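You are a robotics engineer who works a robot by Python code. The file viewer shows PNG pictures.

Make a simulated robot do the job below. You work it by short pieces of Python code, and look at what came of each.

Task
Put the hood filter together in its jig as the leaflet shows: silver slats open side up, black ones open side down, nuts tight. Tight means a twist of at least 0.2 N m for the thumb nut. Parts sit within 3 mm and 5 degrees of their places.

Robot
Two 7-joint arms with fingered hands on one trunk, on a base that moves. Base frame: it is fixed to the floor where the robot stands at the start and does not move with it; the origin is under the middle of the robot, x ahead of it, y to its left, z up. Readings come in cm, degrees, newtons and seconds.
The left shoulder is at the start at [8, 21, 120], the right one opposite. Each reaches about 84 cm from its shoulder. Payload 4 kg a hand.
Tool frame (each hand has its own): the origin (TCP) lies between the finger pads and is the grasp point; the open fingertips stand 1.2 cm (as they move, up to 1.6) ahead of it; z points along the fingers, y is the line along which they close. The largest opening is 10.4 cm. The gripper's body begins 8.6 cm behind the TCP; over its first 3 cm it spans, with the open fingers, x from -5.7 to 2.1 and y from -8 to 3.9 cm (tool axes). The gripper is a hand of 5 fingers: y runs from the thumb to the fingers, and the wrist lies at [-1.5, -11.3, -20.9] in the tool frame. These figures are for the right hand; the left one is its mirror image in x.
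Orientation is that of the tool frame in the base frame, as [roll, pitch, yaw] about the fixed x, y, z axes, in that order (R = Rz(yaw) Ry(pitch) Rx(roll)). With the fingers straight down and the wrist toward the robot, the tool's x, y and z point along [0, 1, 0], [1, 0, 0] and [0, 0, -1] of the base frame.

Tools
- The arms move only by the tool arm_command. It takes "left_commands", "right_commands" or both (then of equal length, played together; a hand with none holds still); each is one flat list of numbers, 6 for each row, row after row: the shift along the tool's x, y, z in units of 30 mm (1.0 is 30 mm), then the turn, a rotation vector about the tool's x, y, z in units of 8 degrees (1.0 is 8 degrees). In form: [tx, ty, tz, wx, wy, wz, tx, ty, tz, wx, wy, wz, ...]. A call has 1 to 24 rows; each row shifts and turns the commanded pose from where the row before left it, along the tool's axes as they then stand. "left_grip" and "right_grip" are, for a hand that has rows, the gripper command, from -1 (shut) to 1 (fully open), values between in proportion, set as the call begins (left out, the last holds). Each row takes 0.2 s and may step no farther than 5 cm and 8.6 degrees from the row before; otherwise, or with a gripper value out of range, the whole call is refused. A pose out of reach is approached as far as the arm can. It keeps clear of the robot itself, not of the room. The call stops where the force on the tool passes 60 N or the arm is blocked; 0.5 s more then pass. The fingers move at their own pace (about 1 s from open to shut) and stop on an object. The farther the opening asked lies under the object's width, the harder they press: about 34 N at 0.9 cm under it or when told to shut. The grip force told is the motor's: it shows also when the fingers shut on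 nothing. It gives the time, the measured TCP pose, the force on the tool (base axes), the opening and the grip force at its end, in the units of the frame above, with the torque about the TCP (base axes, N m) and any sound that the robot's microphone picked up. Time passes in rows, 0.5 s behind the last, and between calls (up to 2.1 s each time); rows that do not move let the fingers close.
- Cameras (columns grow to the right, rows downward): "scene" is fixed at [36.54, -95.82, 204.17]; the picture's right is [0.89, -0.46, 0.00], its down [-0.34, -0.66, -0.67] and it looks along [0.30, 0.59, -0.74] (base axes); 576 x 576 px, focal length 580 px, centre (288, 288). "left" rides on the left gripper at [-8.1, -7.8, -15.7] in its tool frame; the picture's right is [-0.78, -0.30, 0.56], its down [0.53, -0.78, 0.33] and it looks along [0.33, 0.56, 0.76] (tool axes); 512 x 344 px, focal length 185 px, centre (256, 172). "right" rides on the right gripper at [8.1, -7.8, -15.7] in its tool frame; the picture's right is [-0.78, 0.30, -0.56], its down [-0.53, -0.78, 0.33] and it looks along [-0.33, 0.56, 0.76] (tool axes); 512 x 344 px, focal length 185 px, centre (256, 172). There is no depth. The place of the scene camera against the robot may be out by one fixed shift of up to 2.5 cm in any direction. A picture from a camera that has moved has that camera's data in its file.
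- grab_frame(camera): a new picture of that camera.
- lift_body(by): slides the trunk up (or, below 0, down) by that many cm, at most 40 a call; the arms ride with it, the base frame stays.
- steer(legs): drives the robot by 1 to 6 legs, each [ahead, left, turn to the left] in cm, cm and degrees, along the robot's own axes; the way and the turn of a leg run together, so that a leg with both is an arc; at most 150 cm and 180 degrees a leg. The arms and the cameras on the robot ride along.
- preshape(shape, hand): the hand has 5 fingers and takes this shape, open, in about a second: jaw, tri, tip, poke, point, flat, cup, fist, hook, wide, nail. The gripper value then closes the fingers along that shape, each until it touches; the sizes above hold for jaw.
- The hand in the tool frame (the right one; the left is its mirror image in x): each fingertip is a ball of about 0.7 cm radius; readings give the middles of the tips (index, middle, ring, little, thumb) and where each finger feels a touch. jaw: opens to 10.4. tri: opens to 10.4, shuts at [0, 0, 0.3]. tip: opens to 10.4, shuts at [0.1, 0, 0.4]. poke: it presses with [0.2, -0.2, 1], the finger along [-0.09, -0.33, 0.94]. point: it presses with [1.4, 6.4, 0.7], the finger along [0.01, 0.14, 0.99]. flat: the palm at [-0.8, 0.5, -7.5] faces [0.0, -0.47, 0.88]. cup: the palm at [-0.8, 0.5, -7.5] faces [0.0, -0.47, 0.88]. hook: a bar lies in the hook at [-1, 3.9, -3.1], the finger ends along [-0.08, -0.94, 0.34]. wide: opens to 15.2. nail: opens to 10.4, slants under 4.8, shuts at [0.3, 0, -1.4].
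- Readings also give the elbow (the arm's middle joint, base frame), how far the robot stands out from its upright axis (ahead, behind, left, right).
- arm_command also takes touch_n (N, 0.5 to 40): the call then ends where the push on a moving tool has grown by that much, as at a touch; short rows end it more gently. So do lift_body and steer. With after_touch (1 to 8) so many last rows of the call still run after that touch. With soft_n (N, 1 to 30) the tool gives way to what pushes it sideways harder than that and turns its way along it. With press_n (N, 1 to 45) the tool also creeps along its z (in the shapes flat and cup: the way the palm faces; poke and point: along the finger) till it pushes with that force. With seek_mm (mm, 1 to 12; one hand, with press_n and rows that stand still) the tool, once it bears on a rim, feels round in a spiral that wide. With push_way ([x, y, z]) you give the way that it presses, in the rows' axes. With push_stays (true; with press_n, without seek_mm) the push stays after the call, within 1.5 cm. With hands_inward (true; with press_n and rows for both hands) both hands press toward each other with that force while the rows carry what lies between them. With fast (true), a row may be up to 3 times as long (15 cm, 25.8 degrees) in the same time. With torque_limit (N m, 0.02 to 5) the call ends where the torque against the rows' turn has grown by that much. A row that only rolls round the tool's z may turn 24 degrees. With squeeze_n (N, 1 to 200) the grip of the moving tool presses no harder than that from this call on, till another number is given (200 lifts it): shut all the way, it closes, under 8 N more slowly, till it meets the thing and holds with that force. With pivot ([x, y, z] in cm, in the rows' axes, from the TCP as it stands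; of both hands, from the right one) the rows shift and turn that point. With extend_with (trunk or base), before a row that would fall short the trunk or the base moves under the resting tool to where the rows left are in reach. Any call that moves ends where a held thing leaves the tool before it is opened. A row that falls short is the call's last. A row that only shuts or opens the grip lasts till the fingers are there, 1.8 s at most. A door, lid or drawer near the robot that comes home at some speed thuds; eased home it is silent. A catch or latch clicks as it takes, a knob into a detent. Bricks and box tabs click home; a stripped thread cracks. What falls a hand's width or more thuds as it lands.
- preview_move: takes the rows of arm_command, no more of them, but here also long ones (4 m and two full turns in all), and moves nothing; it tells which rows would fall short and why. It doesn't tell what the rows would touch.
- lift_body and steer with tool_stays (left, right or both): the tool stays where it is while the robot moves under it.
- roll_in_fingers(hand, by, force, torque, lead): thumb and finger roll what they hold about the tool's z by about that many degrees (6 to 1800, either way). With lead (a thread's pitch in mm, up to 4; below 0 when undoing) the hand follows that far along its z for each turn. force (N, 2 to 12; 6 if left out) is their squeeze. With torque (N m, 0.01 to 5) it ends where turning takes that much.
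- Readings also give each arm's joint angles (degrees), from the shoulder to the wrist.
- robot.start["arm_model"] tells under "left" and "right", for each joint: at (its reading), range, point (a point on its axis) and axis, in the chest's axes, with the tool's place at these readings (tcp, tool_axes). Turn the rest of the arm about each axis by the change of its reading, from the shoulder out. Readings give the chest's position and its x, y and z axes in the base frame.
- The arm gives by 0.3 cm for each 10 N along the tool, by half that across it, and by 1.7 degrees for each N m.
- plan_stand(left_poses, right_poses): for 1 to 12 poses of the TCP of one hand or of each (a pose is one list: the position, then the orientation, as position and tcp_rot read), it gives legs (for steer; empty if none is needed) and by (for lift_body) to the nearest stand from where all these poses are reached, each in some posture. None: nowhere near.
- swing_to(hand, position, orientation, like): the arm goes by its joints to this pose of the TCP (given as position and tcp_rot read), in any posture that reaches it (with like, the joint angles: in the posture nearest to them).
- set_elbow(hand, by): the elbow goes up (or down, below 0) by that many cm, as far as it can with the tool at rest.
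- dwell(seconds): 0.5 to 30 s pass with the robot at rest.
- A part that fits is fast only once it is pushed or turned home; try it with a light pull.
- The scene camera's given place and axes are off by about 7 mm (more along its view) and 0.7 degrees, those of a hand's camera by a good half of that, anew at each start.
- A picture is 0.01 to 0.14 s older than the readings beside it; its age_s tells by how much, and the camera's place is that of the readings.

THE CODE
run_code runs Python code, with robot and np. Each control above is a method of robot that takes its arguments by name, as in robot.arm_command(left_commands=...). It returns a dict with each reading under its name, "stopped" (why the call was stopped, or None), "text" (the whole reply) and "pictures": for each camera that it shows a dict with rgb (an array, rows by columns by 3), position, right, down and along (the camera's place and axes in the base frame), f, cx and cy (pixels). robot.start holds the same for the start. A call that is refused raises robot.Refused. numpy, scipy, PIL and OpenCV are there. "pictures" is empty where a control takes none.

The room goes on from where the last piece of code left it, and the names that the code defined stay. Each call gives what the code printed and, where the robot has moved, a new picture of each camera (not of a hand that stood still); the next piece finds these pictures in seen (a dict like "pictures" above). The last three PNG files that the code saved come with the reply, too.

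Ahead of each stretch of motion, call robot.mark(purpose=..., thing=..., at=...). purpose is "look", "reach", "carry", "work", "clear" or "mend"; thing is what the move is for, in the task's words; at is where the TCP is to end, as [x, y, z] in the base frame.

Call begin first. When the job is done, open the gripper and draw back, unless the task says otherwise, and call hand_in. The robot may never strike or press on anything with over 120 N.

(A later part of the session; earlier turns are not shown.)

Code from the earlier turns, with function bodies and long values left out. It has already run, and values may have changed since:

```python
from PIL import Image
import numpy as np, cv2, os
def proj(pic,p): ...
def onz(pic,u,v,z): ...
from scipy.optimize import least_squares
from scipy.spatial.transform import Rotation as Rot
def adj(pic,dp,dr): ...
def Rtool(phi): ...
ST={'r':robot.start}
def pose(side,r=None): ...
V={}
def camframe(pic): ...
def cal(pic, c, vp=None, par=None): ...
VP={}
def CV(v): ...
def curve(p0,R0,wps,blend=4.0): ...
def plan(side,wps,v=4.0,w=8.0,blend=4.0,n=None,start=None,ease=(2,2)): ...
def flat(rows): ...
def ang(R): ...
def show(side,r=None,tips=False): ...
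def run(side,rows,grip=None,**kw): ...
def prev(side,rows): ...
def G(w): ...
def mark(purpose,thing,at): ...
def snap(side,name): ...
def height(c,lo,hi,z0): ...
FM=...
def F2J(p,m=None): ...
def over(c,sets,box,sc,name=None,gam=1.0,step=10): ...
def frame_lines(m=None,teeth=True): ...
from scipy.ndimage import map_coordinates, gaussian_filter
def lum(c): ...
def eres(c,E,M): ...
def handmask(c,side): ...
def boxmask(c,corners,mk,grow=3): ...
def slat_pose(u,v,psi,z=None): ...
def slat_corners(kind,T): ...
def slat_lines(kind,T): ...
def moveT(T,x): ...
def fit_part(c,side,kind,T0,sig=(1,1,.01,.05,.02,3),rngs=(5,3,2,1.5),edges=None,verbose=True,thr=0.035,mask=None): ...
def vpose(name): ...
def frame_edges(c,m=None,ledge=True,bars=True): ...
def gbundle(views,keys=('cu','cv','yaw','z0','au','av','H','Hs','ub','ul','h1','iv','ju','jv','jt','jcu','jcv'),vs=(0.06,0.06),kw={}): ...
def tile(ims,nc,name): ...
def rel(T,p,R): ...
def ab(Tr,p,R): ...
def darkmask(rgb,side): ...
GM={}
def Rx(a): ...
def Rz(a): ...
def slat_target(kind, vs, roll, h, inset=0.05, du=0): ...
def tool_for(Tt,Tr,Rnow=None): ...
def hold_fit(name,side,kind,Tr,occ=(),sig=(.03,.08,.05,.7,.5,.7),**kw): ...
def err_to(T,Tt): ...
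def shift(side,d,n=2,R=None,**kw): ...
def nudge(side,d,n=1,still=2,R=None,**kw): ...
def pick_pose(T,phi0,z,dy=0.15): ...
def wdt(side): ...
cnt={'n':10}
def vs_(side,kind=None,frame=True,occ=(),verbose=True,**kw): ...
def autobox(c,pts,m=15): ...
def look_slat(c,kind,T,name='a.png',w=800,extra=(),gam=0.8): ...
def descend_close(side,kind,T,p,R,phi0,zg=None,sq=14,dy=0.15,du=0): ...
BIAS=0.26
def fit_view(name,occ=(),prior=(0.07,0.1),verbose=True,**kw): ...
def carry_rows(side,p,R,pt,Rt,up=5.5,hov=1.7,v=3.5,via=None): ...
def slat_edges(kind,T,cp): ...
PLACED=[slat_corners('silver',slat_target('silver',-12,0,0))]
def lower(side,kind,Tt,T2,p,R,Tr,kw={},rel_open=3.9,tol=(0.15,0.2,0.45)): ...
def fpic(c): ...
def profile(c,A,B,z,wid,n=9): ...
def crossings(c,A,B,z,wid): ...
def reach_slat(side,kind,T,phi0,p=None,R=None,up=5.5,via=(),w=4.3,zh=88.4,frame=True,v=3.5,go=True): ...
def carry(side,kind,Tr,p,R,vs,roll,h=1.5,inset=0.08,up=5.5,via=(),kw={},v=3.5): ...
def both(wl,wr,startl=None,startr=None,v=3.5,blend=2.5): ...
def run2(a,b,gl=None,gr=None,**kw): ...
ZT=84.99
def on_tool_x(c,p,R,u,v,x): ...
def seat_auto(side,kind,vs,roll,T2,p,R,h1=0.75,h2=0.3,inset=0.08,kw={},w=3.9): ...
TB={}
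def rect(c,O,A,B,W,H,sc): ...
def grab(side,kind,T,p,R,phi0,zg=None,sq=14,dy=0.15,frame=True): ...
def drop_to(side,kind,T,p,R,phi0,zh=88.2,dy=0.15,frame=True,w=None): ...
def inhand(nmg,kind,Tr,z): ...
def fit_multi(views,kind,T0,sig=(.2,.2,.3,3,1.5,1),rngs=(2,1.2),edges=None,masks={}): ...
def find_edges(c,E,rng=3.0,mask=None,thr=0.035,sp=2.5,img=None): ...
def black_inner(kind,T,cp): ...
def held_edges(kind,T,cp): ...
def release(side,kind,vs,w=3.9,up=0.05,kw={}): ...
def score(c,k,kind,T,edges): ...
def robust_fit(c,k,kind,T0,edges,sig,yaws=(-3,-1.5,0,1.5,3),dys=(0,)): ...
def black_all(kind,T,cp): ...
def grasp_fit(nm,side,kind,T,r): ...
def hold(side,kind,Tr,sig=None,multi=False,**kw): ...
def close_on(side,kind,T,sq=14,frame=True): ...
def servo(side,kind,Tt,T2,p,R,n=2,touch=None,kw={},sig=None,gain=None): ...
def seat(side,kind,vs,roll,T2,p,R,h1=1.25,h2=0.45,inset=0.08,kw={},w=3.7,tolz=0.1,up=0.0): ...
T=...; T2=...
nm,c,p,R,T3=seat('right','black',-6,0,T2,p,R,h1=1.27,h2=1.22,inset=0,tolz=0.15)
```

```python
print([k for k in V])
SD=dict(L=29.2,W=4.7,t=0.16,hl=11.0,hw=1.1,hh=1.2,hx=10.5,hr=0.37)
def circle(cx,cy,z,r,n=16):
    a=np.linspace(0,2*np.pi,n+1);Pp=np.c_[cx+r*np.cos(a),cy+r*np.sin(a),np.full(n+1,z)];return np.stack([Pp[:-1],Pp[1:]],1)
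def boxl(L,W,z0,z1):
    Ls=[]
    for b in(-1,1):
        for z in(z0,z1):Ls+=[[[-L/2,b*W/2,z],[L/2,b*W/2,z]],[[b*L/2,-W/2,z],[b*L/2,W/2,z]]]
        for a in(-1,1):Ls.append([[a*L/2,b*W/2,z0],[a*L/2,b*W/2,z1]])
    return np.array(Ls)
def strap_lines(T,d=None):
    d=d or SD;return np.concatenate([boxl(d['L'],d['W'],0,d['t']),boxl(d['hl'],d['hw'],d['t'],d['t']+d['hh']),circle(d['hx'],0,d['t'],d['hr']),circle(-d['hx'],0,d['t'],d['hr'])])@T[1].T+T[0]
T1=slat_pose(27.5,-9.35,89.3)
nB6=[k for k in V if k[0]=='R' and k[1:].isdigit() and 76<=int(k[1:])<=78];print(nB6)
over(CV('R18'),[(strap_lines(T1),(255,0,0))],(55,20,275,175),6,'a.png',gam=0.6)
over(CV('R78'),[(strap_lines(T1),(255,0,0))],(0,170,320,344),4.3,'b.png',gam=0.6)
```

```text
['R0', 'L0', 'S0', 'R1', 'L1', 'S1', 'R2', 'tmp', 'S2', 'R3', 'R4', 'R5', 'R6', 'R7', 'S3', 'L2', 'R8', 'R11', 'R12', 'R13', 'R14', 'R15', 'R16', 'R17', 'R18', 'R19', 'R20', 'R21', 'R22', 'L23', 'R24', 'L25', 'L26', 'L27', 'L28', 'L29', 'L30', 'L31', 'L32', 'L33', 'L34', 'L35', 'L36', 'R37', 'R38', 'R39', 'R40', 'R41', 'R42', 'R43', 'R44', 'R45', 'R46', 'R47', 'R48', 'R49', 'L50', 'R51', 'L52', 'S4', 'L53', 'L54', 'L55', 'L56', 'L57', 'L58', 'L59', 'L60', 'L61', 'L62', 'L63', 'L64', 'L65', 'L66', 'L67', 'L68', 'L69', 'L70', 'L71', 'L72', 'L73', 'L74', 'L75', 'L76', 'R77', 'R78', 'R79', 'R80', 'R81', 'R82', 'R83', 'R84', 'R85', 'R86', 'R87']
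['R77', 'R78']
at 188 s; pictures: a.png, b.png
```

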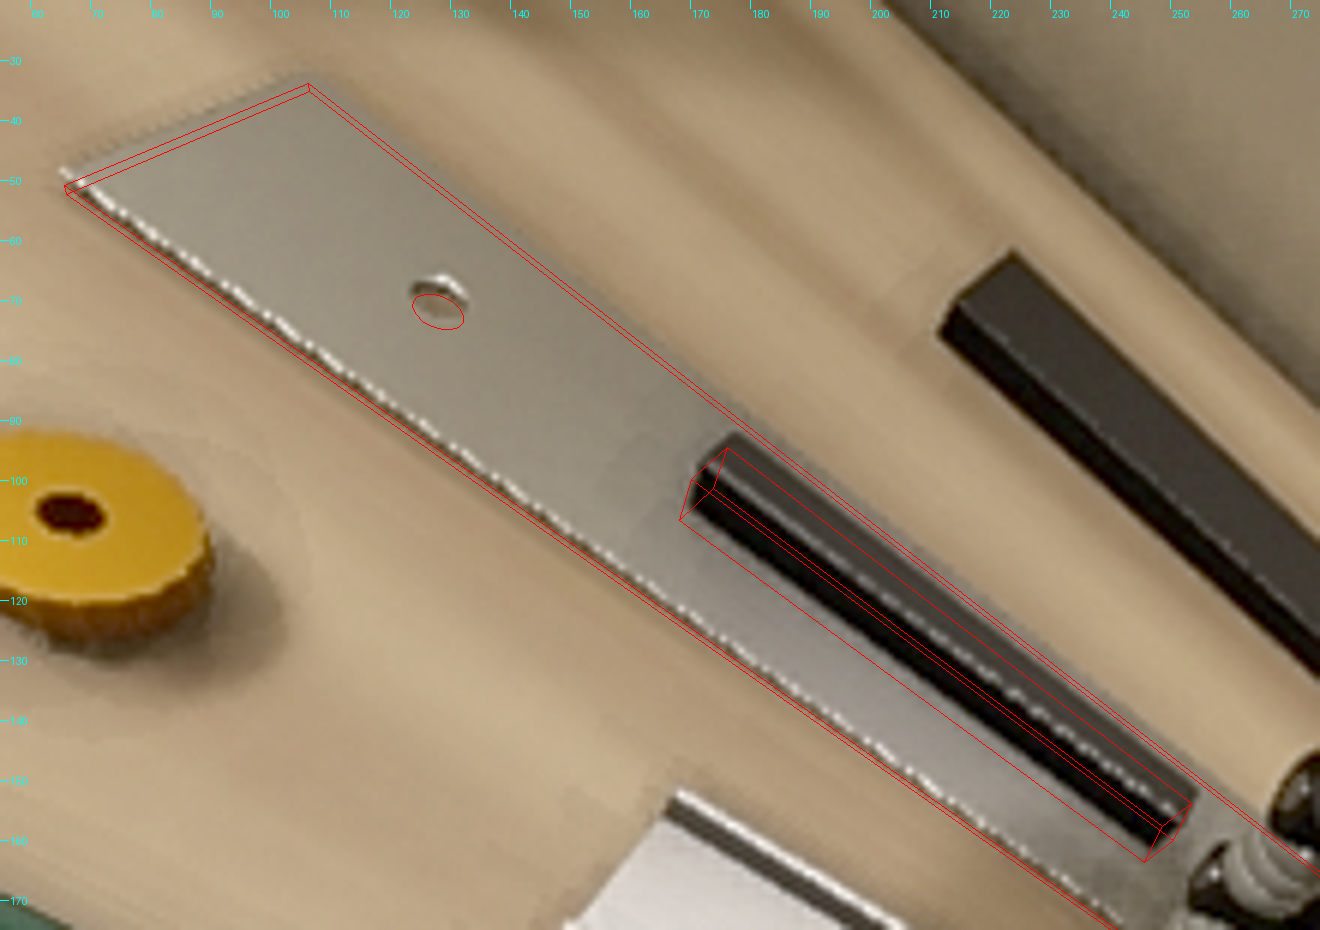

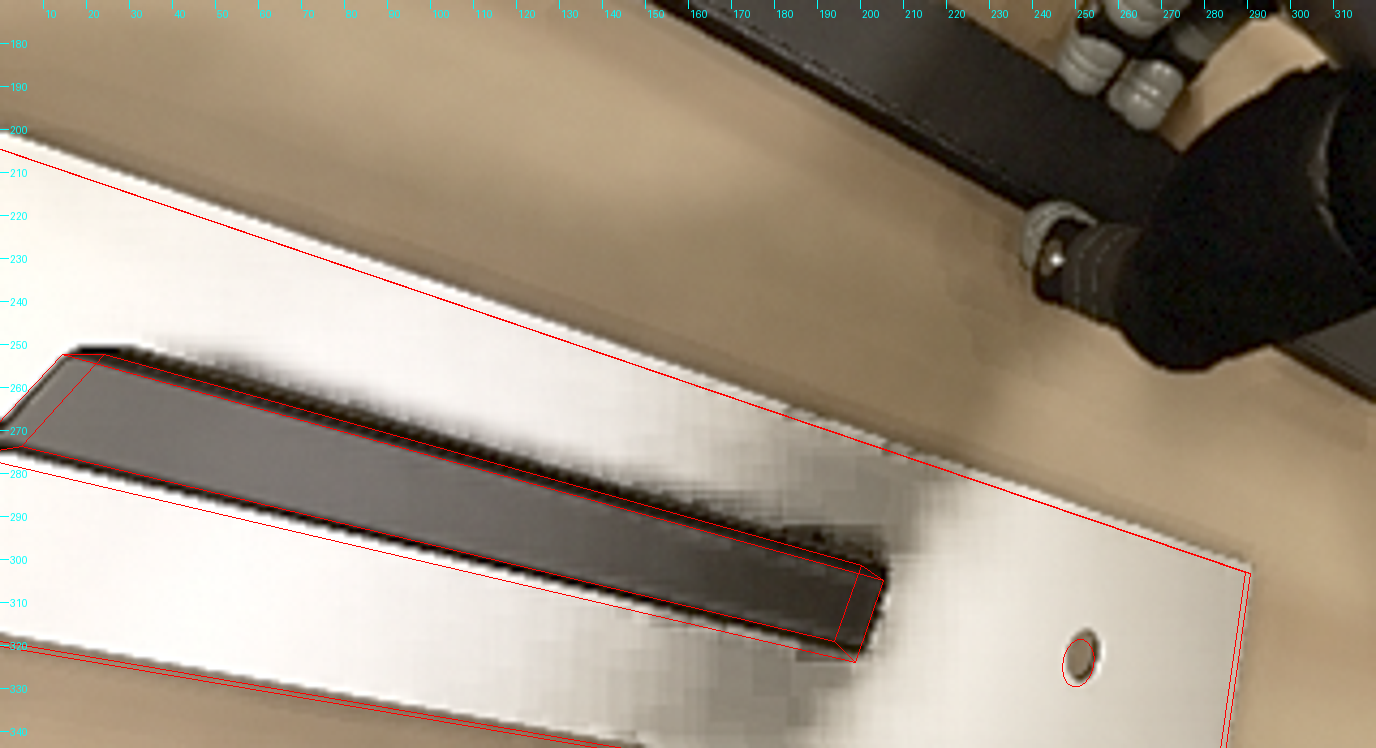

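```python
def strap_edges(kind,T,cp,d=None,handle=True):
    d=d or SD;q=T[1].T@(cp-T[0]);E=[];L,W,t=d['L'],d['W'],d['t'];hl,hw,ht=d['hl'],d['hw'],d['t']+d['hh']
    for b in(-1,1):
        E.append(([-L/2,b*W/2,t],[L/2,b*W/2,t],[0,-b,0],0));E.append(([b*L/2,-W/2,t],[b*L/2,W/2,t],[-b,0,0],0))
    if handle:
        for b in(-1,1):
            z=t if b*q[1]>hw/2 else ht;E.append(([-hl/2,b*hw/2,z],[hl/2,b*hw/2,z],[0,-b,0],-1))
            z=t if b*q[0]>hl/2 else ht;E.append(([b*hl/2,-hw/2,z],[b*hl/2,hw/2,z],[-b,0,0],-1))
    return [(T[1]@a+T[0],T[1]@b+T[0],T[1]@n,p) for a,b,n,p in E]
SD.update(t=0.3,W=4.8,hh=1.1)
views=['R18','R19','R78','R77','R37','R24','S0','R1'];cs=[CV(v) for v in views];keys=['L','W','t','hl','hw','hh']
x=np.array([27.6,-9.35,89.3]+[SD[k] for k in keys]+[0]*(3*len(views)))
def un(x):
    d=dict(SD);d.update(zip(keys,x[3:9]));return slat_pose(*x[:3]),d,[adj(c,x[9+3*i:12+3*i],np.zeros(3)) for i,c in enumerate(cs)]
for rng in(3,2,1.3):
    T,d,cc=un(x);Ms=[find_edges(c,strap_edges(0,T,c['position'],d),rng,handmask(c,'R') if v[0]=='R' else None,0.03,sp=2) for v,c in zip(views,cc)]
    def res(x):
        T,d,cc=un(x);o=[x[9:]/0.08]
        for c,M in zip(cc,Ms):e=eres(c,strap_edges(0,T,c['position'],d),M);o.append(np.sign(e)*np.sqrt(np.log1p((e/.5)**2))*.5/.8)
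        return np.concatenate(o)
    so=least_squares(res,x);x=so.x
T1,d,cc=un(x);SD.update(d);print(x[:9],np.sqrt(np.diag(np.linalg.inv(so.jac.T@so.jac)))[:9])
zt=ZT+SD['t']
print('holes',T1[1].T@(onz(cc[0],55+439/6,20+295/6,zt)-T1[0]),T1[1].T@(onz(cc[2],1082/4.3,170+656/4.3,zt)-T1[0]))
tile([over(cc[0],[(strap_lines(T1),(255,0,0))],(110,55,190,115),8,gam=.6),over(cc[2],[(strap_lines(T1),(255,0,0))],(185,284,265,344),8,gam=.6)],2,'a.png')
def stud_lines(su=13.25,sv=10.45,h=1.6,r=0.29):
    Ls=[]
    for a in(-1,1):
        for b in(-1,1):Ls+=[circle(a*su,b*sv,FM['H'],r),circle(a*su,b*sv,FM['H']+h,r)]
    return F2J(np.concatenate(Ls))
def stud_crop(v,a,b,R_=14,sc=11,**k):
    c=CV(v);q=proj(c,F2J([a*13.25,b*10.45,FM['H']+.8])).round().astype(int);return over(c,[(stud_lines(**k),(255,0,0))],(q[0]-R_,q[1]-R_,q[0]+R_,q[1]+R_),sc,gam=.9)
tile([stud_crop(*k) for k in[('R87',-1,-1),('R8',-1,-1),('R2',-1,-1),('L57',-1,1),('L36',-1,1),('R18',1,-1),('R19',1,-1),('R22',1,-1),('L30',1,1),('L31',1,1),('L70',1,1),('L64',1,1)]],4,'b.png')
```

```text
[27.6  -9.36 89.24 29.38  4.81  0.15 11.04  1.16  1.4 ] [0.04 0.04 0.02 0.07 0.01 0.05 0.03 0.01 0.01]
holes [10.62 -0.05  0.15] [-10.57   0.02   0.15]
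at 188 s; pictures: a.png, b.png
```

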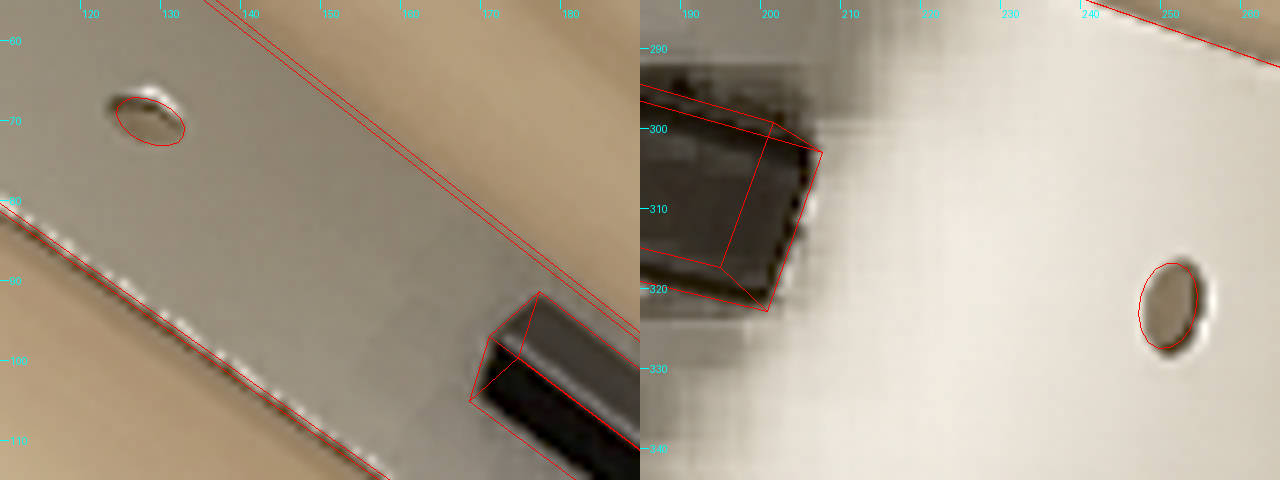

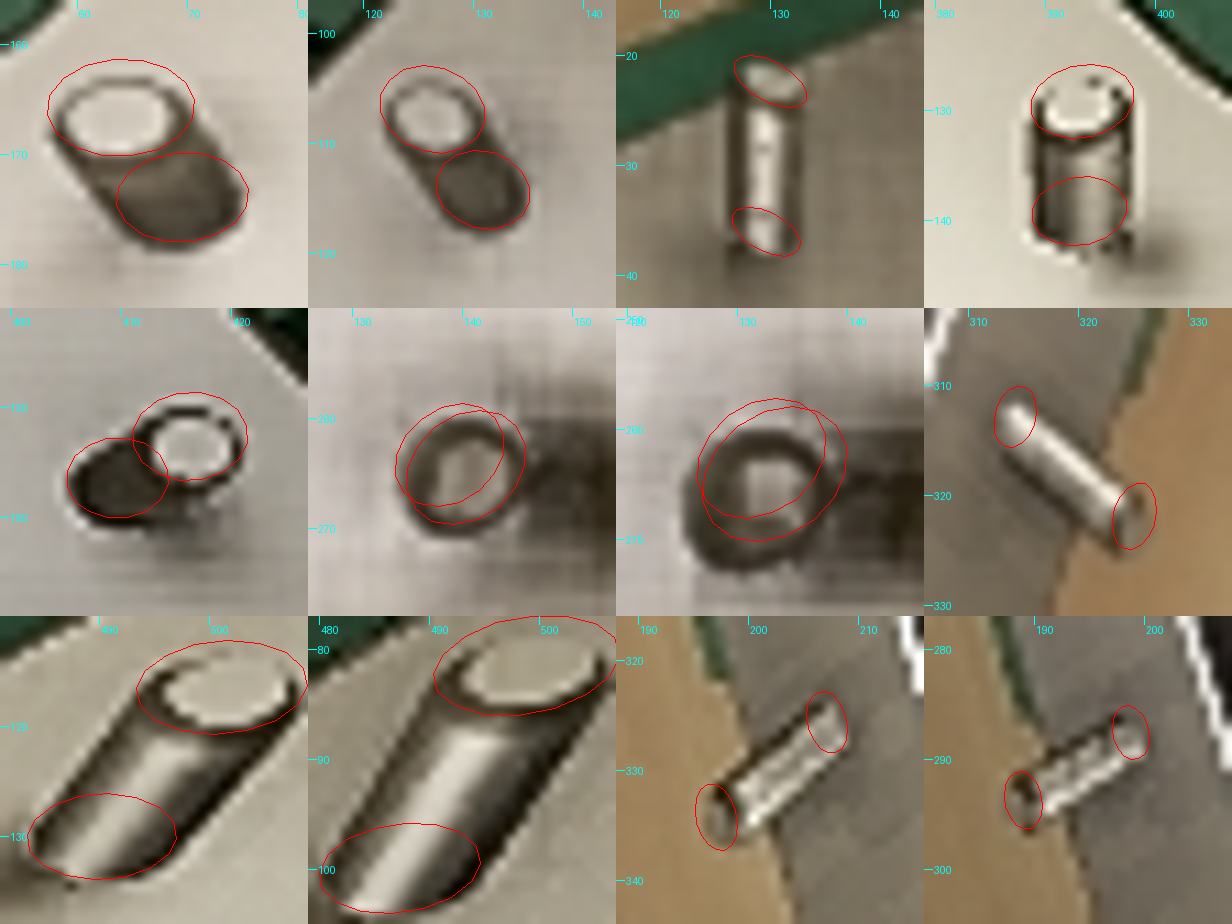

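```python
SD.update(L=29.3,W=4.78,t=0.16,hl=11.0,hw=1.12,hh=1.38,hx=10.5,hr=0.38)
p,R=vpose('R87')
def look_strap(c,T,name='a.png',w=1100,extra=(),gam=.7):
    Ls=strap_lines(T);b=autobox(c,Ls.reshape(-1,3),10);sc=min(w/(b[2]-b[0]),w/(b[3]-b[1]));return over(c,[(Ls,(255,0,0))]+list(extra),b,sc,name,gam=gam,step=20)
def reach_strap(T,phi0,p,R,up=5.0,go=True,frame=True):
    pp,Rp=pick_pose(T,phi0,88.8,0.05)
    rows=plan('right',([(p+[0,0,up],R)] if up else [])+[(pp+[0,0,4.2],Rp),(pp,Rp)],v=4,start=(p,R),blend=2.5);tx=prev('right',rows[:24]);print(len(rows),tx.split('\n')[0])
    if not tx.startswith('every row'):raise Exception(tx)
    mark('reach','strap',pp-[0,0,2.3]);r=run('right',rows,grip=G(2.8));show('right',tips=True)
    nm,c,p,R=vs_('right',frame=frame);print('tool',p,'wanted',pp)
    T2=fit_part(c,'R','strap',T,edges=strap_edges,rngs=(4,2,1.5));look_strap(c,T2);return nm,c,p,R,T2
nm,c,p,R,T=reach_strap(T1,0,p,R)
```

```text
16 every row is in reach
right t 192.2 p [27.62 -9.28 88.55] phi,tilt [-0.48  0.3  -0.2 ] F [ 0.15  0.58 -0.4 ] T [-0.02 -0.05  0.  ] w 2.86 gf 0.0 stop: None
   q [9.5, 55.0, -46.6, 61.4, 18.3, -71.2, 32.4] elbow [ -8.19 -26.9  101.47] chest [-38.67   0.1  120.02]
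   tips [[0.86, 2.14, 0.49], [-1.0, 2.06, 0.37], [-2.51, -0.65, -5.61], [-3.59, -0.7, -6.04], [-0.03, -2.02, 0.31]]
    {"right joints allow a turn about the tool's z of": [70.0, -80.0]}
R88 view corr [ 0.08 -0.   -0.02  0.   -0.06  0.02] n 72 mad 0.06
tool [27.74 -9.31 88.83] wanted [27.65 -9.36 88.8 ]
strap at [27.74 -9.4  85.  ] rpy [-0.01 -0.   89.33] d [-0.04 -0.13  0.01 -0.01 -0.    0.09] edges [(0, 79, 0.12, 0.24), (1, 17, 0.58, 0.18), (2, 135, 0.13, 0.2), (3, 35, 0.08, 0.14), (4, 26, 0.21, 0.09), (6, 31, -0.43, 0.1), (7, 6, -0.51, 0.12)]
at 192 s; pictures: scene, right, a.png
```

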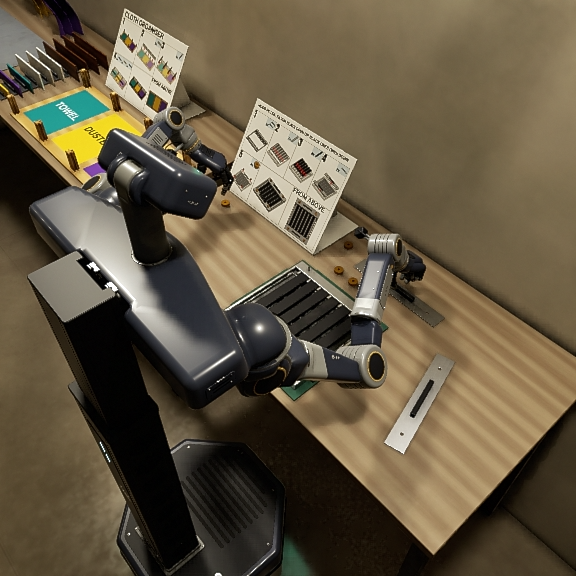

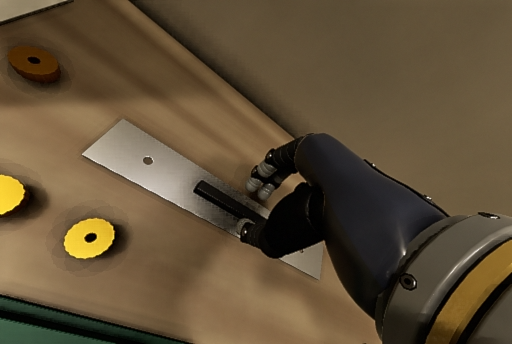

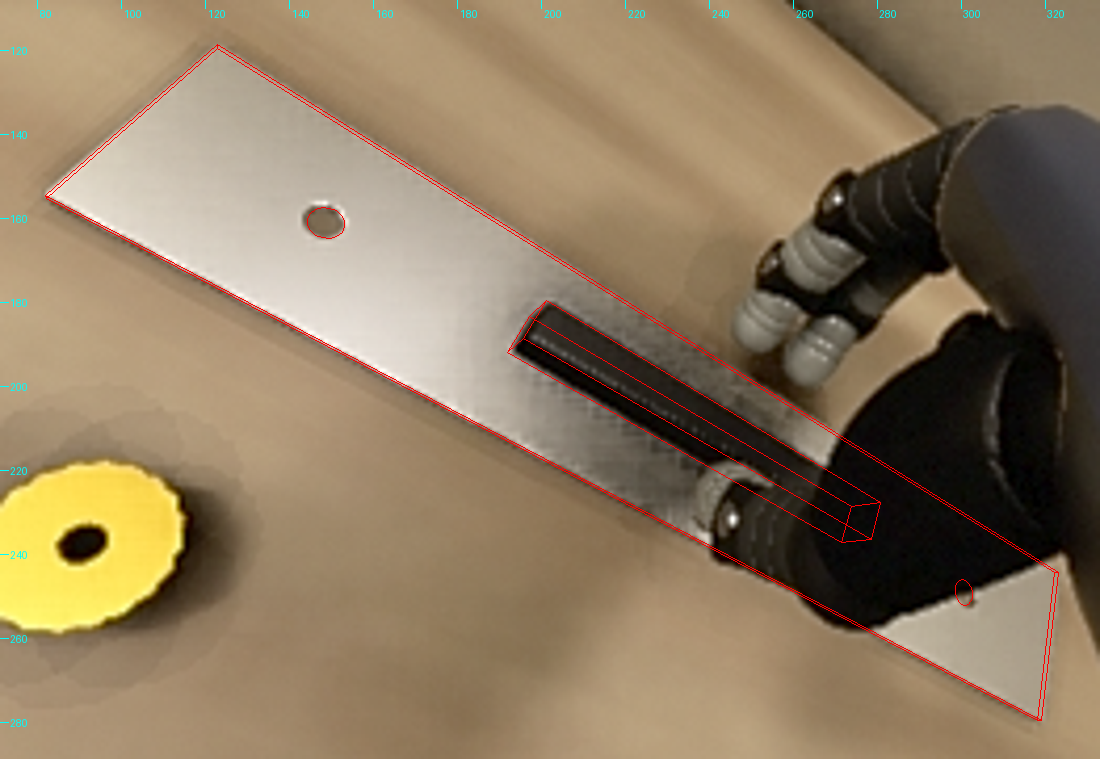

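```python
def strap_held(kind,T,cp):
    E=strap_edges(kind,T,cp,handle=False);return E
def grab_strap(T,p,R,phi0,frame=True):
    pp,Rp=pick_pose(T,phi0,86.47,0.05)
    r=run('right',plan('right',[(pp+[0,0,1.3],Rp),(pp,Rp)],v=0.6,start=(p,R),blend=0.5,ease=(0,2)),touch_n=3);show('right')
    if pose('right')[0][2]>pp[2]+0.3:raise Exception('not down')
    r=run('right',np.zeros((3,6)),grip=-1,squeeze_n=22)
    if r['right_gripper_force']<13:show('right');r=nudge('right',[0,0,0.06],n=1,still=2)
    show('right',tips=True);nm,c,p,R=vs_('right',frame=frame)
    T2=fit_part(c,'R','strap',T,edges=strap_held,mask=GM['R'],sig=(.5,.5,.15,.2,.4,2),rngs=(4,2,1.5));Tr=rel(T2,p,R)
    print('in hand',Tr[0],Rot.from_matrix(Tr[1]).as_euler('xyz',degrees=True));look_strap(c,T2,'b.png',800)
    return nm,c,p,R,T2,Tr
def strap_target(s_,h): return F2J([s_*13.2,0,FM['H']+h]),Rz(FM['yaw']+90)
def strap_corners(T): return np.array([[a*SD['L']/2,b*SD['W']/2,z] for a in(-1,1) for b in(-1,1) for z in(0,.3)])@T[1].T+T[0]
def hold_strap(Tr,sig=(.05,.1,.06,.5,.5,1.5)):
    cnt['n']+=1;nm='R'+str(cnt['n']);snap('right',nm);p,R=vpose(nm);T=ab(Tr,p,R);V[nm]['occ']=list(PLACED)+[strap_corners(T)]
    c=fit_view(nm,occ=V[nm]['occ']);p,R=vpose(nm)
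    T2,s_=robust_fit(c,'R','strap',ab(Tr,p,R),strap_held,sig,yaws=(0,-1,1,-2,2));return nm,c,p,R,T2
nm,c,p,R,T,Tr=grab_strap(T,p,R,0)
Tt=strap_target(1,2.3);pt,Rt=tool_for(Tt,Tr,Rtool(0))
rows=plan('right',[(p+[0,0,6.5],R),(pt+[0,0,1.7],Rt),(pt,Rt)],v=3,start=(p,R),blend=1.7);tx=prev('right',rows);print(len(rows),tx.split('\n')[0])
if tx.startswith('every row') and ST['r']['right_gripper_force']>13:
    mark('carry','strap',pt-[0,0,2.3]);r=run('right',rows);show('right')
    nm,c,p,R,T2=hold_strap(Tr);print('err',err_to(T2,Tt));look_strap(c,T2,extra=[(stud_lines(13.2,10.5),(0,0,255)),(frame_lines(teeth=False),(0,0,255))])
```

```text
right t 194.1 p [27.78 -9.34 86.48] phi,tilt [-0.58  0.1  -0.1 ] F [ 0.29 -0.08  0.2 ] T [ 0.01 -0.01 -0.06] w 2.94 gf 0.0 stop: stopped in row 5 (right hand): the force on the tool changed by as much as was asked; the commanded pose now lies on the row's line, as far along as the tool got
   q [9.5, 53.7, -48.0, 59.5, 17.7, -67.8, 33.4] elbow [ -8.66 -26.88 101.17] chest [-38.65   0.11 120.  ]
    {"right joints allow a turn about the tool's z of": [70.0, -80.0], 'stopped in row 5 (right hand)': "the force on the tool changed by as much as was asked; the commanded pose now lies on the row's line, as far along as the tool got"}
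right t 195.6 p [27.7  -9.36 86.44] phi,tilt [-0.58  0.1   0.  ] F [0.25 0.56 0.6 ] T [-0.01  0.03  0.01] w 0.92 gf 21.8 stop: None
   q [9.6, 53.6, -48.0, 59.7, 17.7, -67.8, 33.4] elbow [ -8.57 -26.63 101.16] chest [-38.69   0.12 120.  ]
   tips [[0.77, 0.82, 0.3], [-0.89, 0.78, 0.32], [-2.55, -0.76, -5.8], [-3.52, -0.82, -6.43], [-0.03, -1.31, 0.32]]
    {'left_mean force': [0.03, 0.01, 0.16], 'right_mean force': [0.02, 0.05, 1.29], 'right_touch': [[0.79, 0.43, 0.33], [-0.81, 0.4, 0.33], None, None, [0.01, -0.92, 0.46]], "right joints allow a turn about the tool's z of": [70.0, -80.0]}
R89 view corr [ 0.01 -0.   -0.    0.   -0.01  0.01] n 50 mad 0.09
strap at [27.6  -9.46 85.04] rpy [ 0.03 -0.04 89.63] d [-0.06  0.14  0.04  0.03 -0.04  0.3 ] edges [(0, 78, 0.0, 0.1), (2, 155, 0.0, 0.13), (3, 40, -0.0, 0.15)]
in hand [-0.15 -0.21  1.52] [-179.9    -0.01   -0.29]
10 every row is in reach
right t 198.1 p [12.76  0.2  91.23] phi,tilt [-0.68 -0.   -0.1 ] F [ 0.63 -0.37 -1.4 ] T [0.   0.01 0.  ] w 0.57 gf 22.1 stop: None
   q [4.6, 44.9, -54.5, 91.9, 7.9, -94.3, 51.6] elbow [-11.15 -24.75  97.85] chest [-38.68   0.13 120.04]
    {'right_touch': [[0.92, 0.48, 0.48], [-0.81, 0.26, 0.27], None, None, [0.06, -0.8, 0.3]], "right joints allow a turn about the tool's z of": [40.0, -170.0]}
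R90 view corr [ 0.    0.03 -0.07  0.16 -0.02  0.02] n 185 mad 0.22
strap at [12.87  0.16 89.77] rpy [ 0.03  0.11 89.32] d [-0.   -0.03  0.    0.01 -0.    0.14] edges [(0, 19, 0.01, 0.74), (2, 85, -0.01, 0.42), (3, 11, -0.07, 0.27)]
  score 77 (-1, 0)
err (array([ 0.09,  0.03, -0.11]), array([-0.11,  0.04, -0.57]))
at 198 s; pictures: scene, right, b.png, a.png
```

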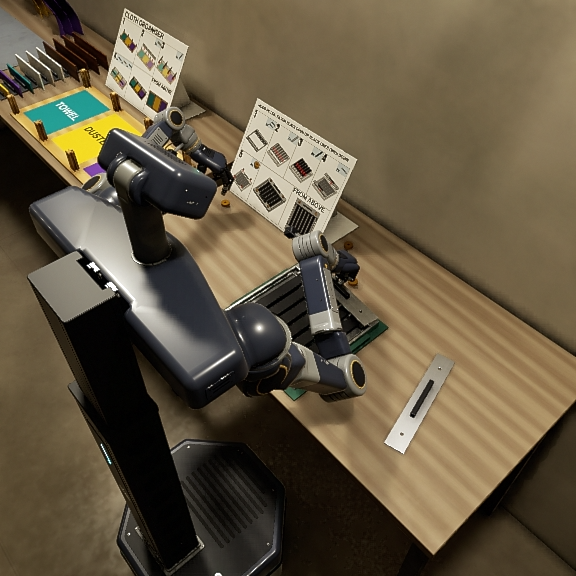

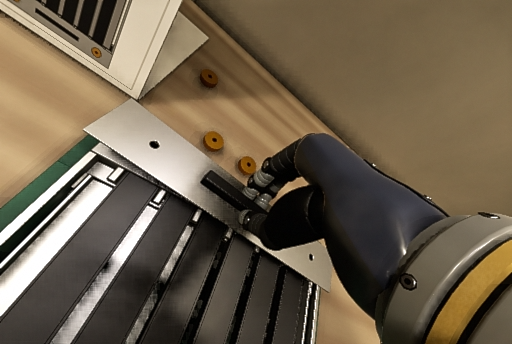

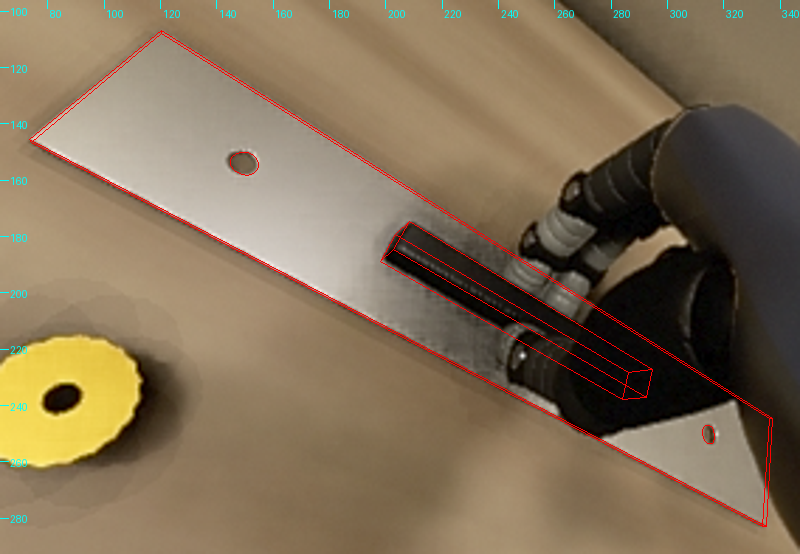

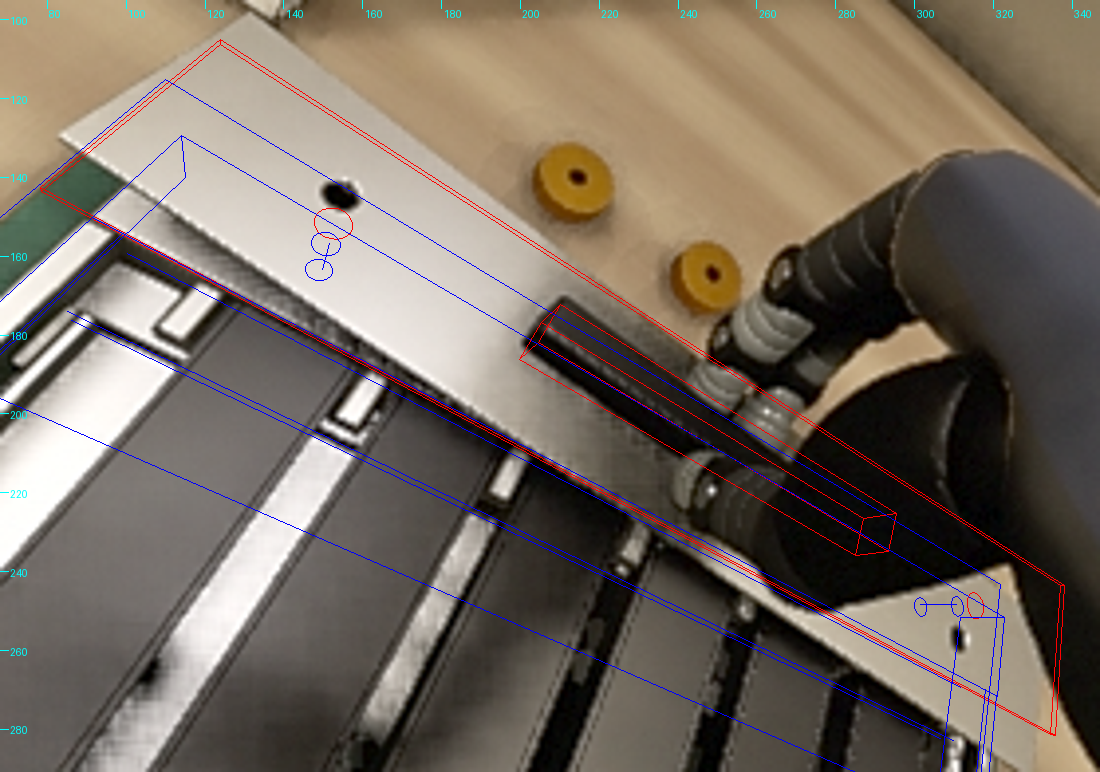

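```python
b=autobox(c,strap_lines(T2).reshape(-1,3),10);sc=min(1100/(b[2]-b[0]),1100/(b[3]-b[1]));f=lambda X,Y:np.array([b[0]+X/sc,b[1]+Y/sc])
obs=[f(59,135),f(251,11),f(341,194),f(959,638)];T0=ab(Tr,p,R)
sg=1 if np.linalg.norm(proj(c,T0[0]+T0[1][:,0]*10.5)-obs[2])<50 else -1
mp=np.array([[sg*SD['L']/2,sg*SD['W']/2,SD['t']],[sg*SD['L']/2,-sg*SD['W']/2,SD['t']],[sg*10.5,0,SD['t']],[-sg*10.5,0,SD['t']]])
def res(x):
    T=moveT(T0,x);return np.concatenate([(proj(c,mp@T[1].T+T[0])-obs).ravel()/0.5,x/[.3,.3,.2,3,5,8]])
so=least_squares(res,np.zeros(6));print(so.x,so.fun[:8])
T2=fit_part(c,'R','strap',moveT(T0,so.x),edges=strap_held,mask=GM['R'],sig=(.2,.2,.1,1.5,1,1),rngs=(2,1.5,1.2));print('err',err_to(T2,Tt))
Tr2=rel(T2,p,R);print('in hand',Tr2[0],Rot.from_matrix(Tr2[1]).as_euler('xyz',degrees=True))
look_strap(c,T2,extra=[(frame_lines(teeth=True),(0,0,255))]);print(V[nm]['age_s'],ST['r']['right_fingertips'])
```

```text
[ 0.27 -0.06 -0.05 -0.07 -0.3  -5.26] [ 0.27 -0.22 -0.48 -0.14  0.2   0.41  0.1   0.08]
strap at [12.61  0.39 89.7 ] rpy [ 0.83 -1.01 84.61] d [-0.08  0.05 -0.    0.85 -0.58  0.21] edges [(0, 92, 0.01, 0.12), (1, 8, -0.05, 0.3), (2, 157, 0.02, 0.2), (3, 38, 0.01, 0.21)]
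err (array([-0.17,  0.26, -0.18]), array([ 1.04,  0.78, -5.27]))
in hand [ 0.04 -0.2   1.57] [-179.11    0.86    4.77]
0.025 [[0.83, 0.88, 0.42], [-0.9, 0.8, 0.4], [-2.48, -0.42, -6.55], [-3.72, -0.54, -7.09], [0.11, -1.33, 0.28]]
at 198 s; pictures: a.png
```

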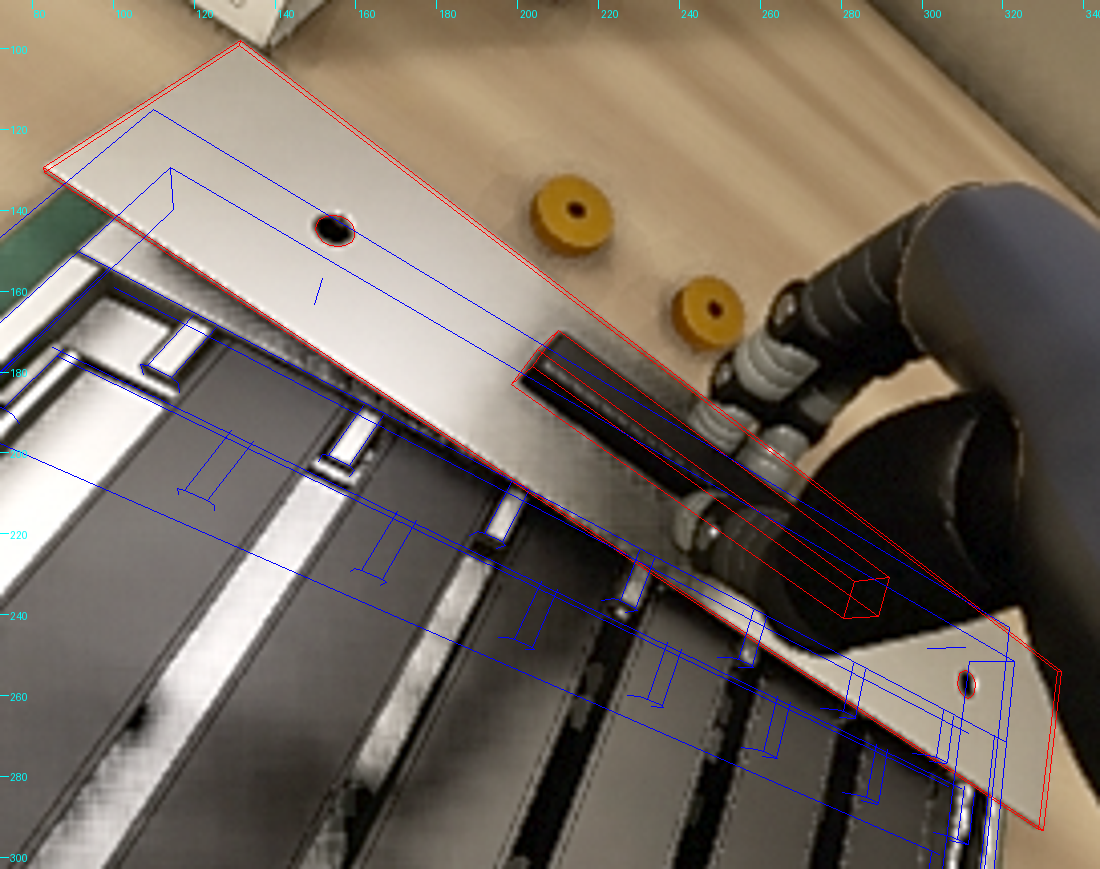

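```python
def teeth_edges(c,m=None):
    m=m or FM;E=[];cp=c['position']-[m['cu'],m['cv'],m['z0']];z=m['h2']+0.92
    for s_ in(1,-1):
        for v in range(-12,13,4):
            if abs(v-cp[1])>0.8*(cp[2]-z):continue
            for b in(1,-1):E.append(([s_*10.4,v+b*TT['w'],z],[s_*11.5,v+b*TT['w'],z],[0,-b,0],1))
            E.append(([s_*TT['u'],v-0.22,z],[s_*TT['u'],v+0.22,z],[s_,0,0],1))
    Q=F2J(np.array([[e[0],e[1]] for e in E]),m);return [(q[0],q[1],e[2],e[3]) for q,e in zip(Q,E)]
TT=dict(w=0.23,u=10.33)
def fit_view2(name,hard=(),prior=(0.08,0.1),verbose=True,mk0=None):
    c0=cal(V[name],name[0]);x=np.zeros(6)
    for rng in(3,2,1.3,1.3):
        c=adj(c0,x[:3],x[3:]);mk=(handmask(c,name[0]) if mk0 is None else mk0).copy()
        for o in hard:mk=boxmask(c,o,mk,2)
        E1=frame_edges(c,ledge=False);E2=teeth_edges(c);M=find_edges(c,E1,rng,mk)+[(m[0]+len(E1),)+m[1:] for m in find_edges(c,E2,min(rng,2),mk,0.1,sp=1.0)];E=E1+E2
        if len(M)<30:print('no frame edges');return c0
        pol=np.array([E[m[0]][3] for m in M])
        def res(x):
            e=eres(adj(c0,x[:3],x[3:]),E,M)-BIAS*pol;e=np.sign(e)*np.sqrt(np.log1p((e/0.4)**2))*0.4
            return np.concatenate([e/0.8,x[:3]/prior[0],x[3:]/prior[1]])
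        so=least_squares(res,x);x=so.x
    VP[name]=x;c=adj(c0,x[:3],x[3:]);e=eres(c,E,M)-BIAS*pol;ks=np.array([m[0] for m in M])
    if verbose:print(name,'view corr',x,'sd',np.sqrt(np.diag(np.linalg.inv(so.jac.T@so.jac)))[:3],'n',len(M),'mad %.2f'%np.median(np.abs(e)),'teeth',[(j,int(((ks>=len(E1))&((ks-len(E1))%3==j)).sum()),round(float(np.median(e[(ks>=len(E1))&((ks-len(E1))%3==j)])),2)) for j in range(3) if ((ks>=len(E1))&((ks-len(E1))%3==j)).any()])
    if verbose>1:print([(int(k),int((ks==k).sum()),round(float(np.median(e[ks==k])),2)) for k in sorted(set(ks)) if k<len(E1)])
    return c
for n_ in('R87','L70','R18'):
    old=VP[n_].copy();print('old',old);fit_view2(n_);VP[n_]=old
def hold_strap(Tr,sig=(.2,.2,.1,1.0,1.0,1.5),nm=None,hard=()):
    if nm is None:cnt['n']+=1;nm='R'+str(cnt['n']);snap('right',nm)
    p,R=vpose(nm);c=CV(nm)
    T2,s_=robust_fit(c,'R','strap',ab(Tr,p,R),strap_held,sig,yaws=(0,-1.5,1.5,-3,3,-5,5));Tr2=rel(T2,p,R)
    c=fit_view2(nm,hard=[strap_corners(T2)]+list(hard),verbose=2);p,R=vpose(nm);T2=ab(Tr2,p,R)
    if s_<150:look_strap(c,T2);raise Exception('fit doubtful')
    return nm,c,p,R,T2
nm,c,p,R,T2=hold_strap(Tr2,nm=nm);print('err',err_to(T2,Tt))
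```

```text
old [-0.07  0.01  0.04 -0.07  0.03  0.03]
R87 view corr [-0.09  0.01  0.02 -0.05 -0.02  0.04] sd [0.02 0.01 0.01] n 886 mad 0.14 teeth [(0, 64, 0.04), (1, 65, 0.05), (2, 20, -0.25)]
old [-0.11 -0.   -0.04  0.    0.06 -0.15]
L70 view corr [-0.11 -0.05 -0.03  0.08  0.04 -0.17] sd [0.02 0.02 0.01] n 902 mad 0.11 teeth [(0, 94, -0.18), (1, 90, -0.24), (2, 30, -0.37)]
old [-0.06  0.05  0.11  0.01  0.   -0.07]
R18 view corr [-0.08  0.01  0.04  0.05 -0.08 -0.06] sd [0.02 0.03 0.02] n 420 mad 0.15 teeth [(0, 47, 0.05), (1, 46, -0.35), (2, 13, 0.31)]
strap at [12.59  0.36 89.72] rpy [ 1.21 -1.24 84.69] d [-0.    0.    0.    0.06 -0.02  0.01] edges [(0, 92, 0.01, 0.12), (1, 8, -0.03, 0.29), (2, 157, 0.03, 0.2), (3, 38, 0.03, 0.19)]
  score 267 (1.5, 0)
R90 view corr [-0.01  0.05 -0.09  0.13 -0.    0.  ] sd [0.03 0.03 0.02] n 309 mad 0.18 teeth [(0, 37, -0.17), (1, 36, -0.17), (2, 12, -0.34)]
[(1, 33, 0.06), (2, 4, -0.15), (4, 40, 0.21), (5, 45, 0.06), (7, 40, -0.88), (12, 20, 0.13), (13, 21, -0.13), (15, 21, -0.33)]
err (array([-0.21,  0.23, -0.17]), array([ 1.25,  1.16, -5.19]))
at 198 s; pictures: none, as the robot has not moved
```

```python
def strap_held(kind,T,cp):
    E=strap_edges(kind,T,cp,handle=False);return E
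def hole_px(c,T,s_):
    # centre of the hole's top rim, from the edge between the plate and the hole
    I=lum(c);ctr=T[0]+T[1]@[s_*10.5,0,SD['t']];pts=[]
    for a in np.linspace(0,2*np.pi,24,endpoint=False):
        d=T[1]@[np.cos(a),np.sin(a),0];rr=np.arange(0.15,0.7,0.01);q=proj(c,ctr+rr[:,None]*d);pr=map_coordinates(I,[q[:,1]-.5,q[:,0]-.5],order=3)
        g=np.gradient(gaussian_filter(pr,2));i=np.argmax(g)
        if g[i]>0.002:pts.append([rr[i]*np.cos(a),rr[i]*np.sin(a)])
    pts=np.array(pts);so=least_squares(lambda x:np.linalg.norm(pts-x[:2],axis=1)-x[2],[0,0,.38],loss='cauchy',f_scale=.02);return so.x
cg=CV('R89');pg,Rg=vpose('R89');Tg=fit_part(cg,'R','strap',ab(Tr,pg,Rg),edges=strap_held,mask=GM['R'],sig=(.3,.3,.2,2,2,2),rngs=(2,1.5,1.2))
print('holes flat',[hole_px(cg,Tg,s_) for s_ in(1,-1)]);print('holes now',[hole_px(c,T2,s_) for s_ in(1,-1)])
```

```text
strap at [27.57 -9.51 85.09] rpy [ 0.87 -0.34 89.72] d [-0.06  0.03  0.06  0.84 -0.3   0.1 ] edges [(0, 79, -0.0, 0.09), (2, 154, 0.01, 0.13), (3, 40, 0.01, 0.08)]
holes flat [array([0.11, 0.03, 0.4 ]), array([0.02, 0.01, 0.38])]
holes now [array([0.07, 0.  , 0.38]), array([-0.  ,  0.  ,  0.36])]
at 198 s; pictures: none, as the robot has not moved
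```

```python
import inspect
show('right',tips=True)
```

```text
right t 198.1 p [12.76  0.2  91.23] phi,tilt [-0.68 -0.   -0.1 ] F [ 0.63 -0.37 -1.4 ] T [0.   0.01 0.  ] w 0.57 gf 22.1 stop: None
   q [4.6, 44.9, -54.5, 91.9, 7.9, -94.3, 51.6] elbow [-11.15 -24.75  97.85] chest [-38.68   0.13 120.04]
   tips [[0.83, 0.88, 0.42], [-0.9, 0.8, 0.4], [-2.48, -0.42, -6.55], [-3.72, -0.54, -7.09], [0.11, -1.33, 0.28]]
    {'right_touch': [[0.92, 0.48, 0.48], [-0.81, 0.26, 0.27], None, None, [0.06, -0.8, 0.3]], "right joints allow a turn about the tool's z of": [40.0, -170.0]}
at 198 s; pictures: none, as the robot has not moved
```

```python
sc_=robot.grab_frame(camera='scene')['pictures']['scene']
Image.fromarray(sc_['rgb']).crop((180,80,480,380)).resize((1050,1050),Image.BICUBIC).save('s.png')
look_strap(c,T2,'a.png',1100,extra=[(stud_lines(13.2,10.5),(0,255,0))])
```

```text
at 198 s; pictures: s.png, a.png
```

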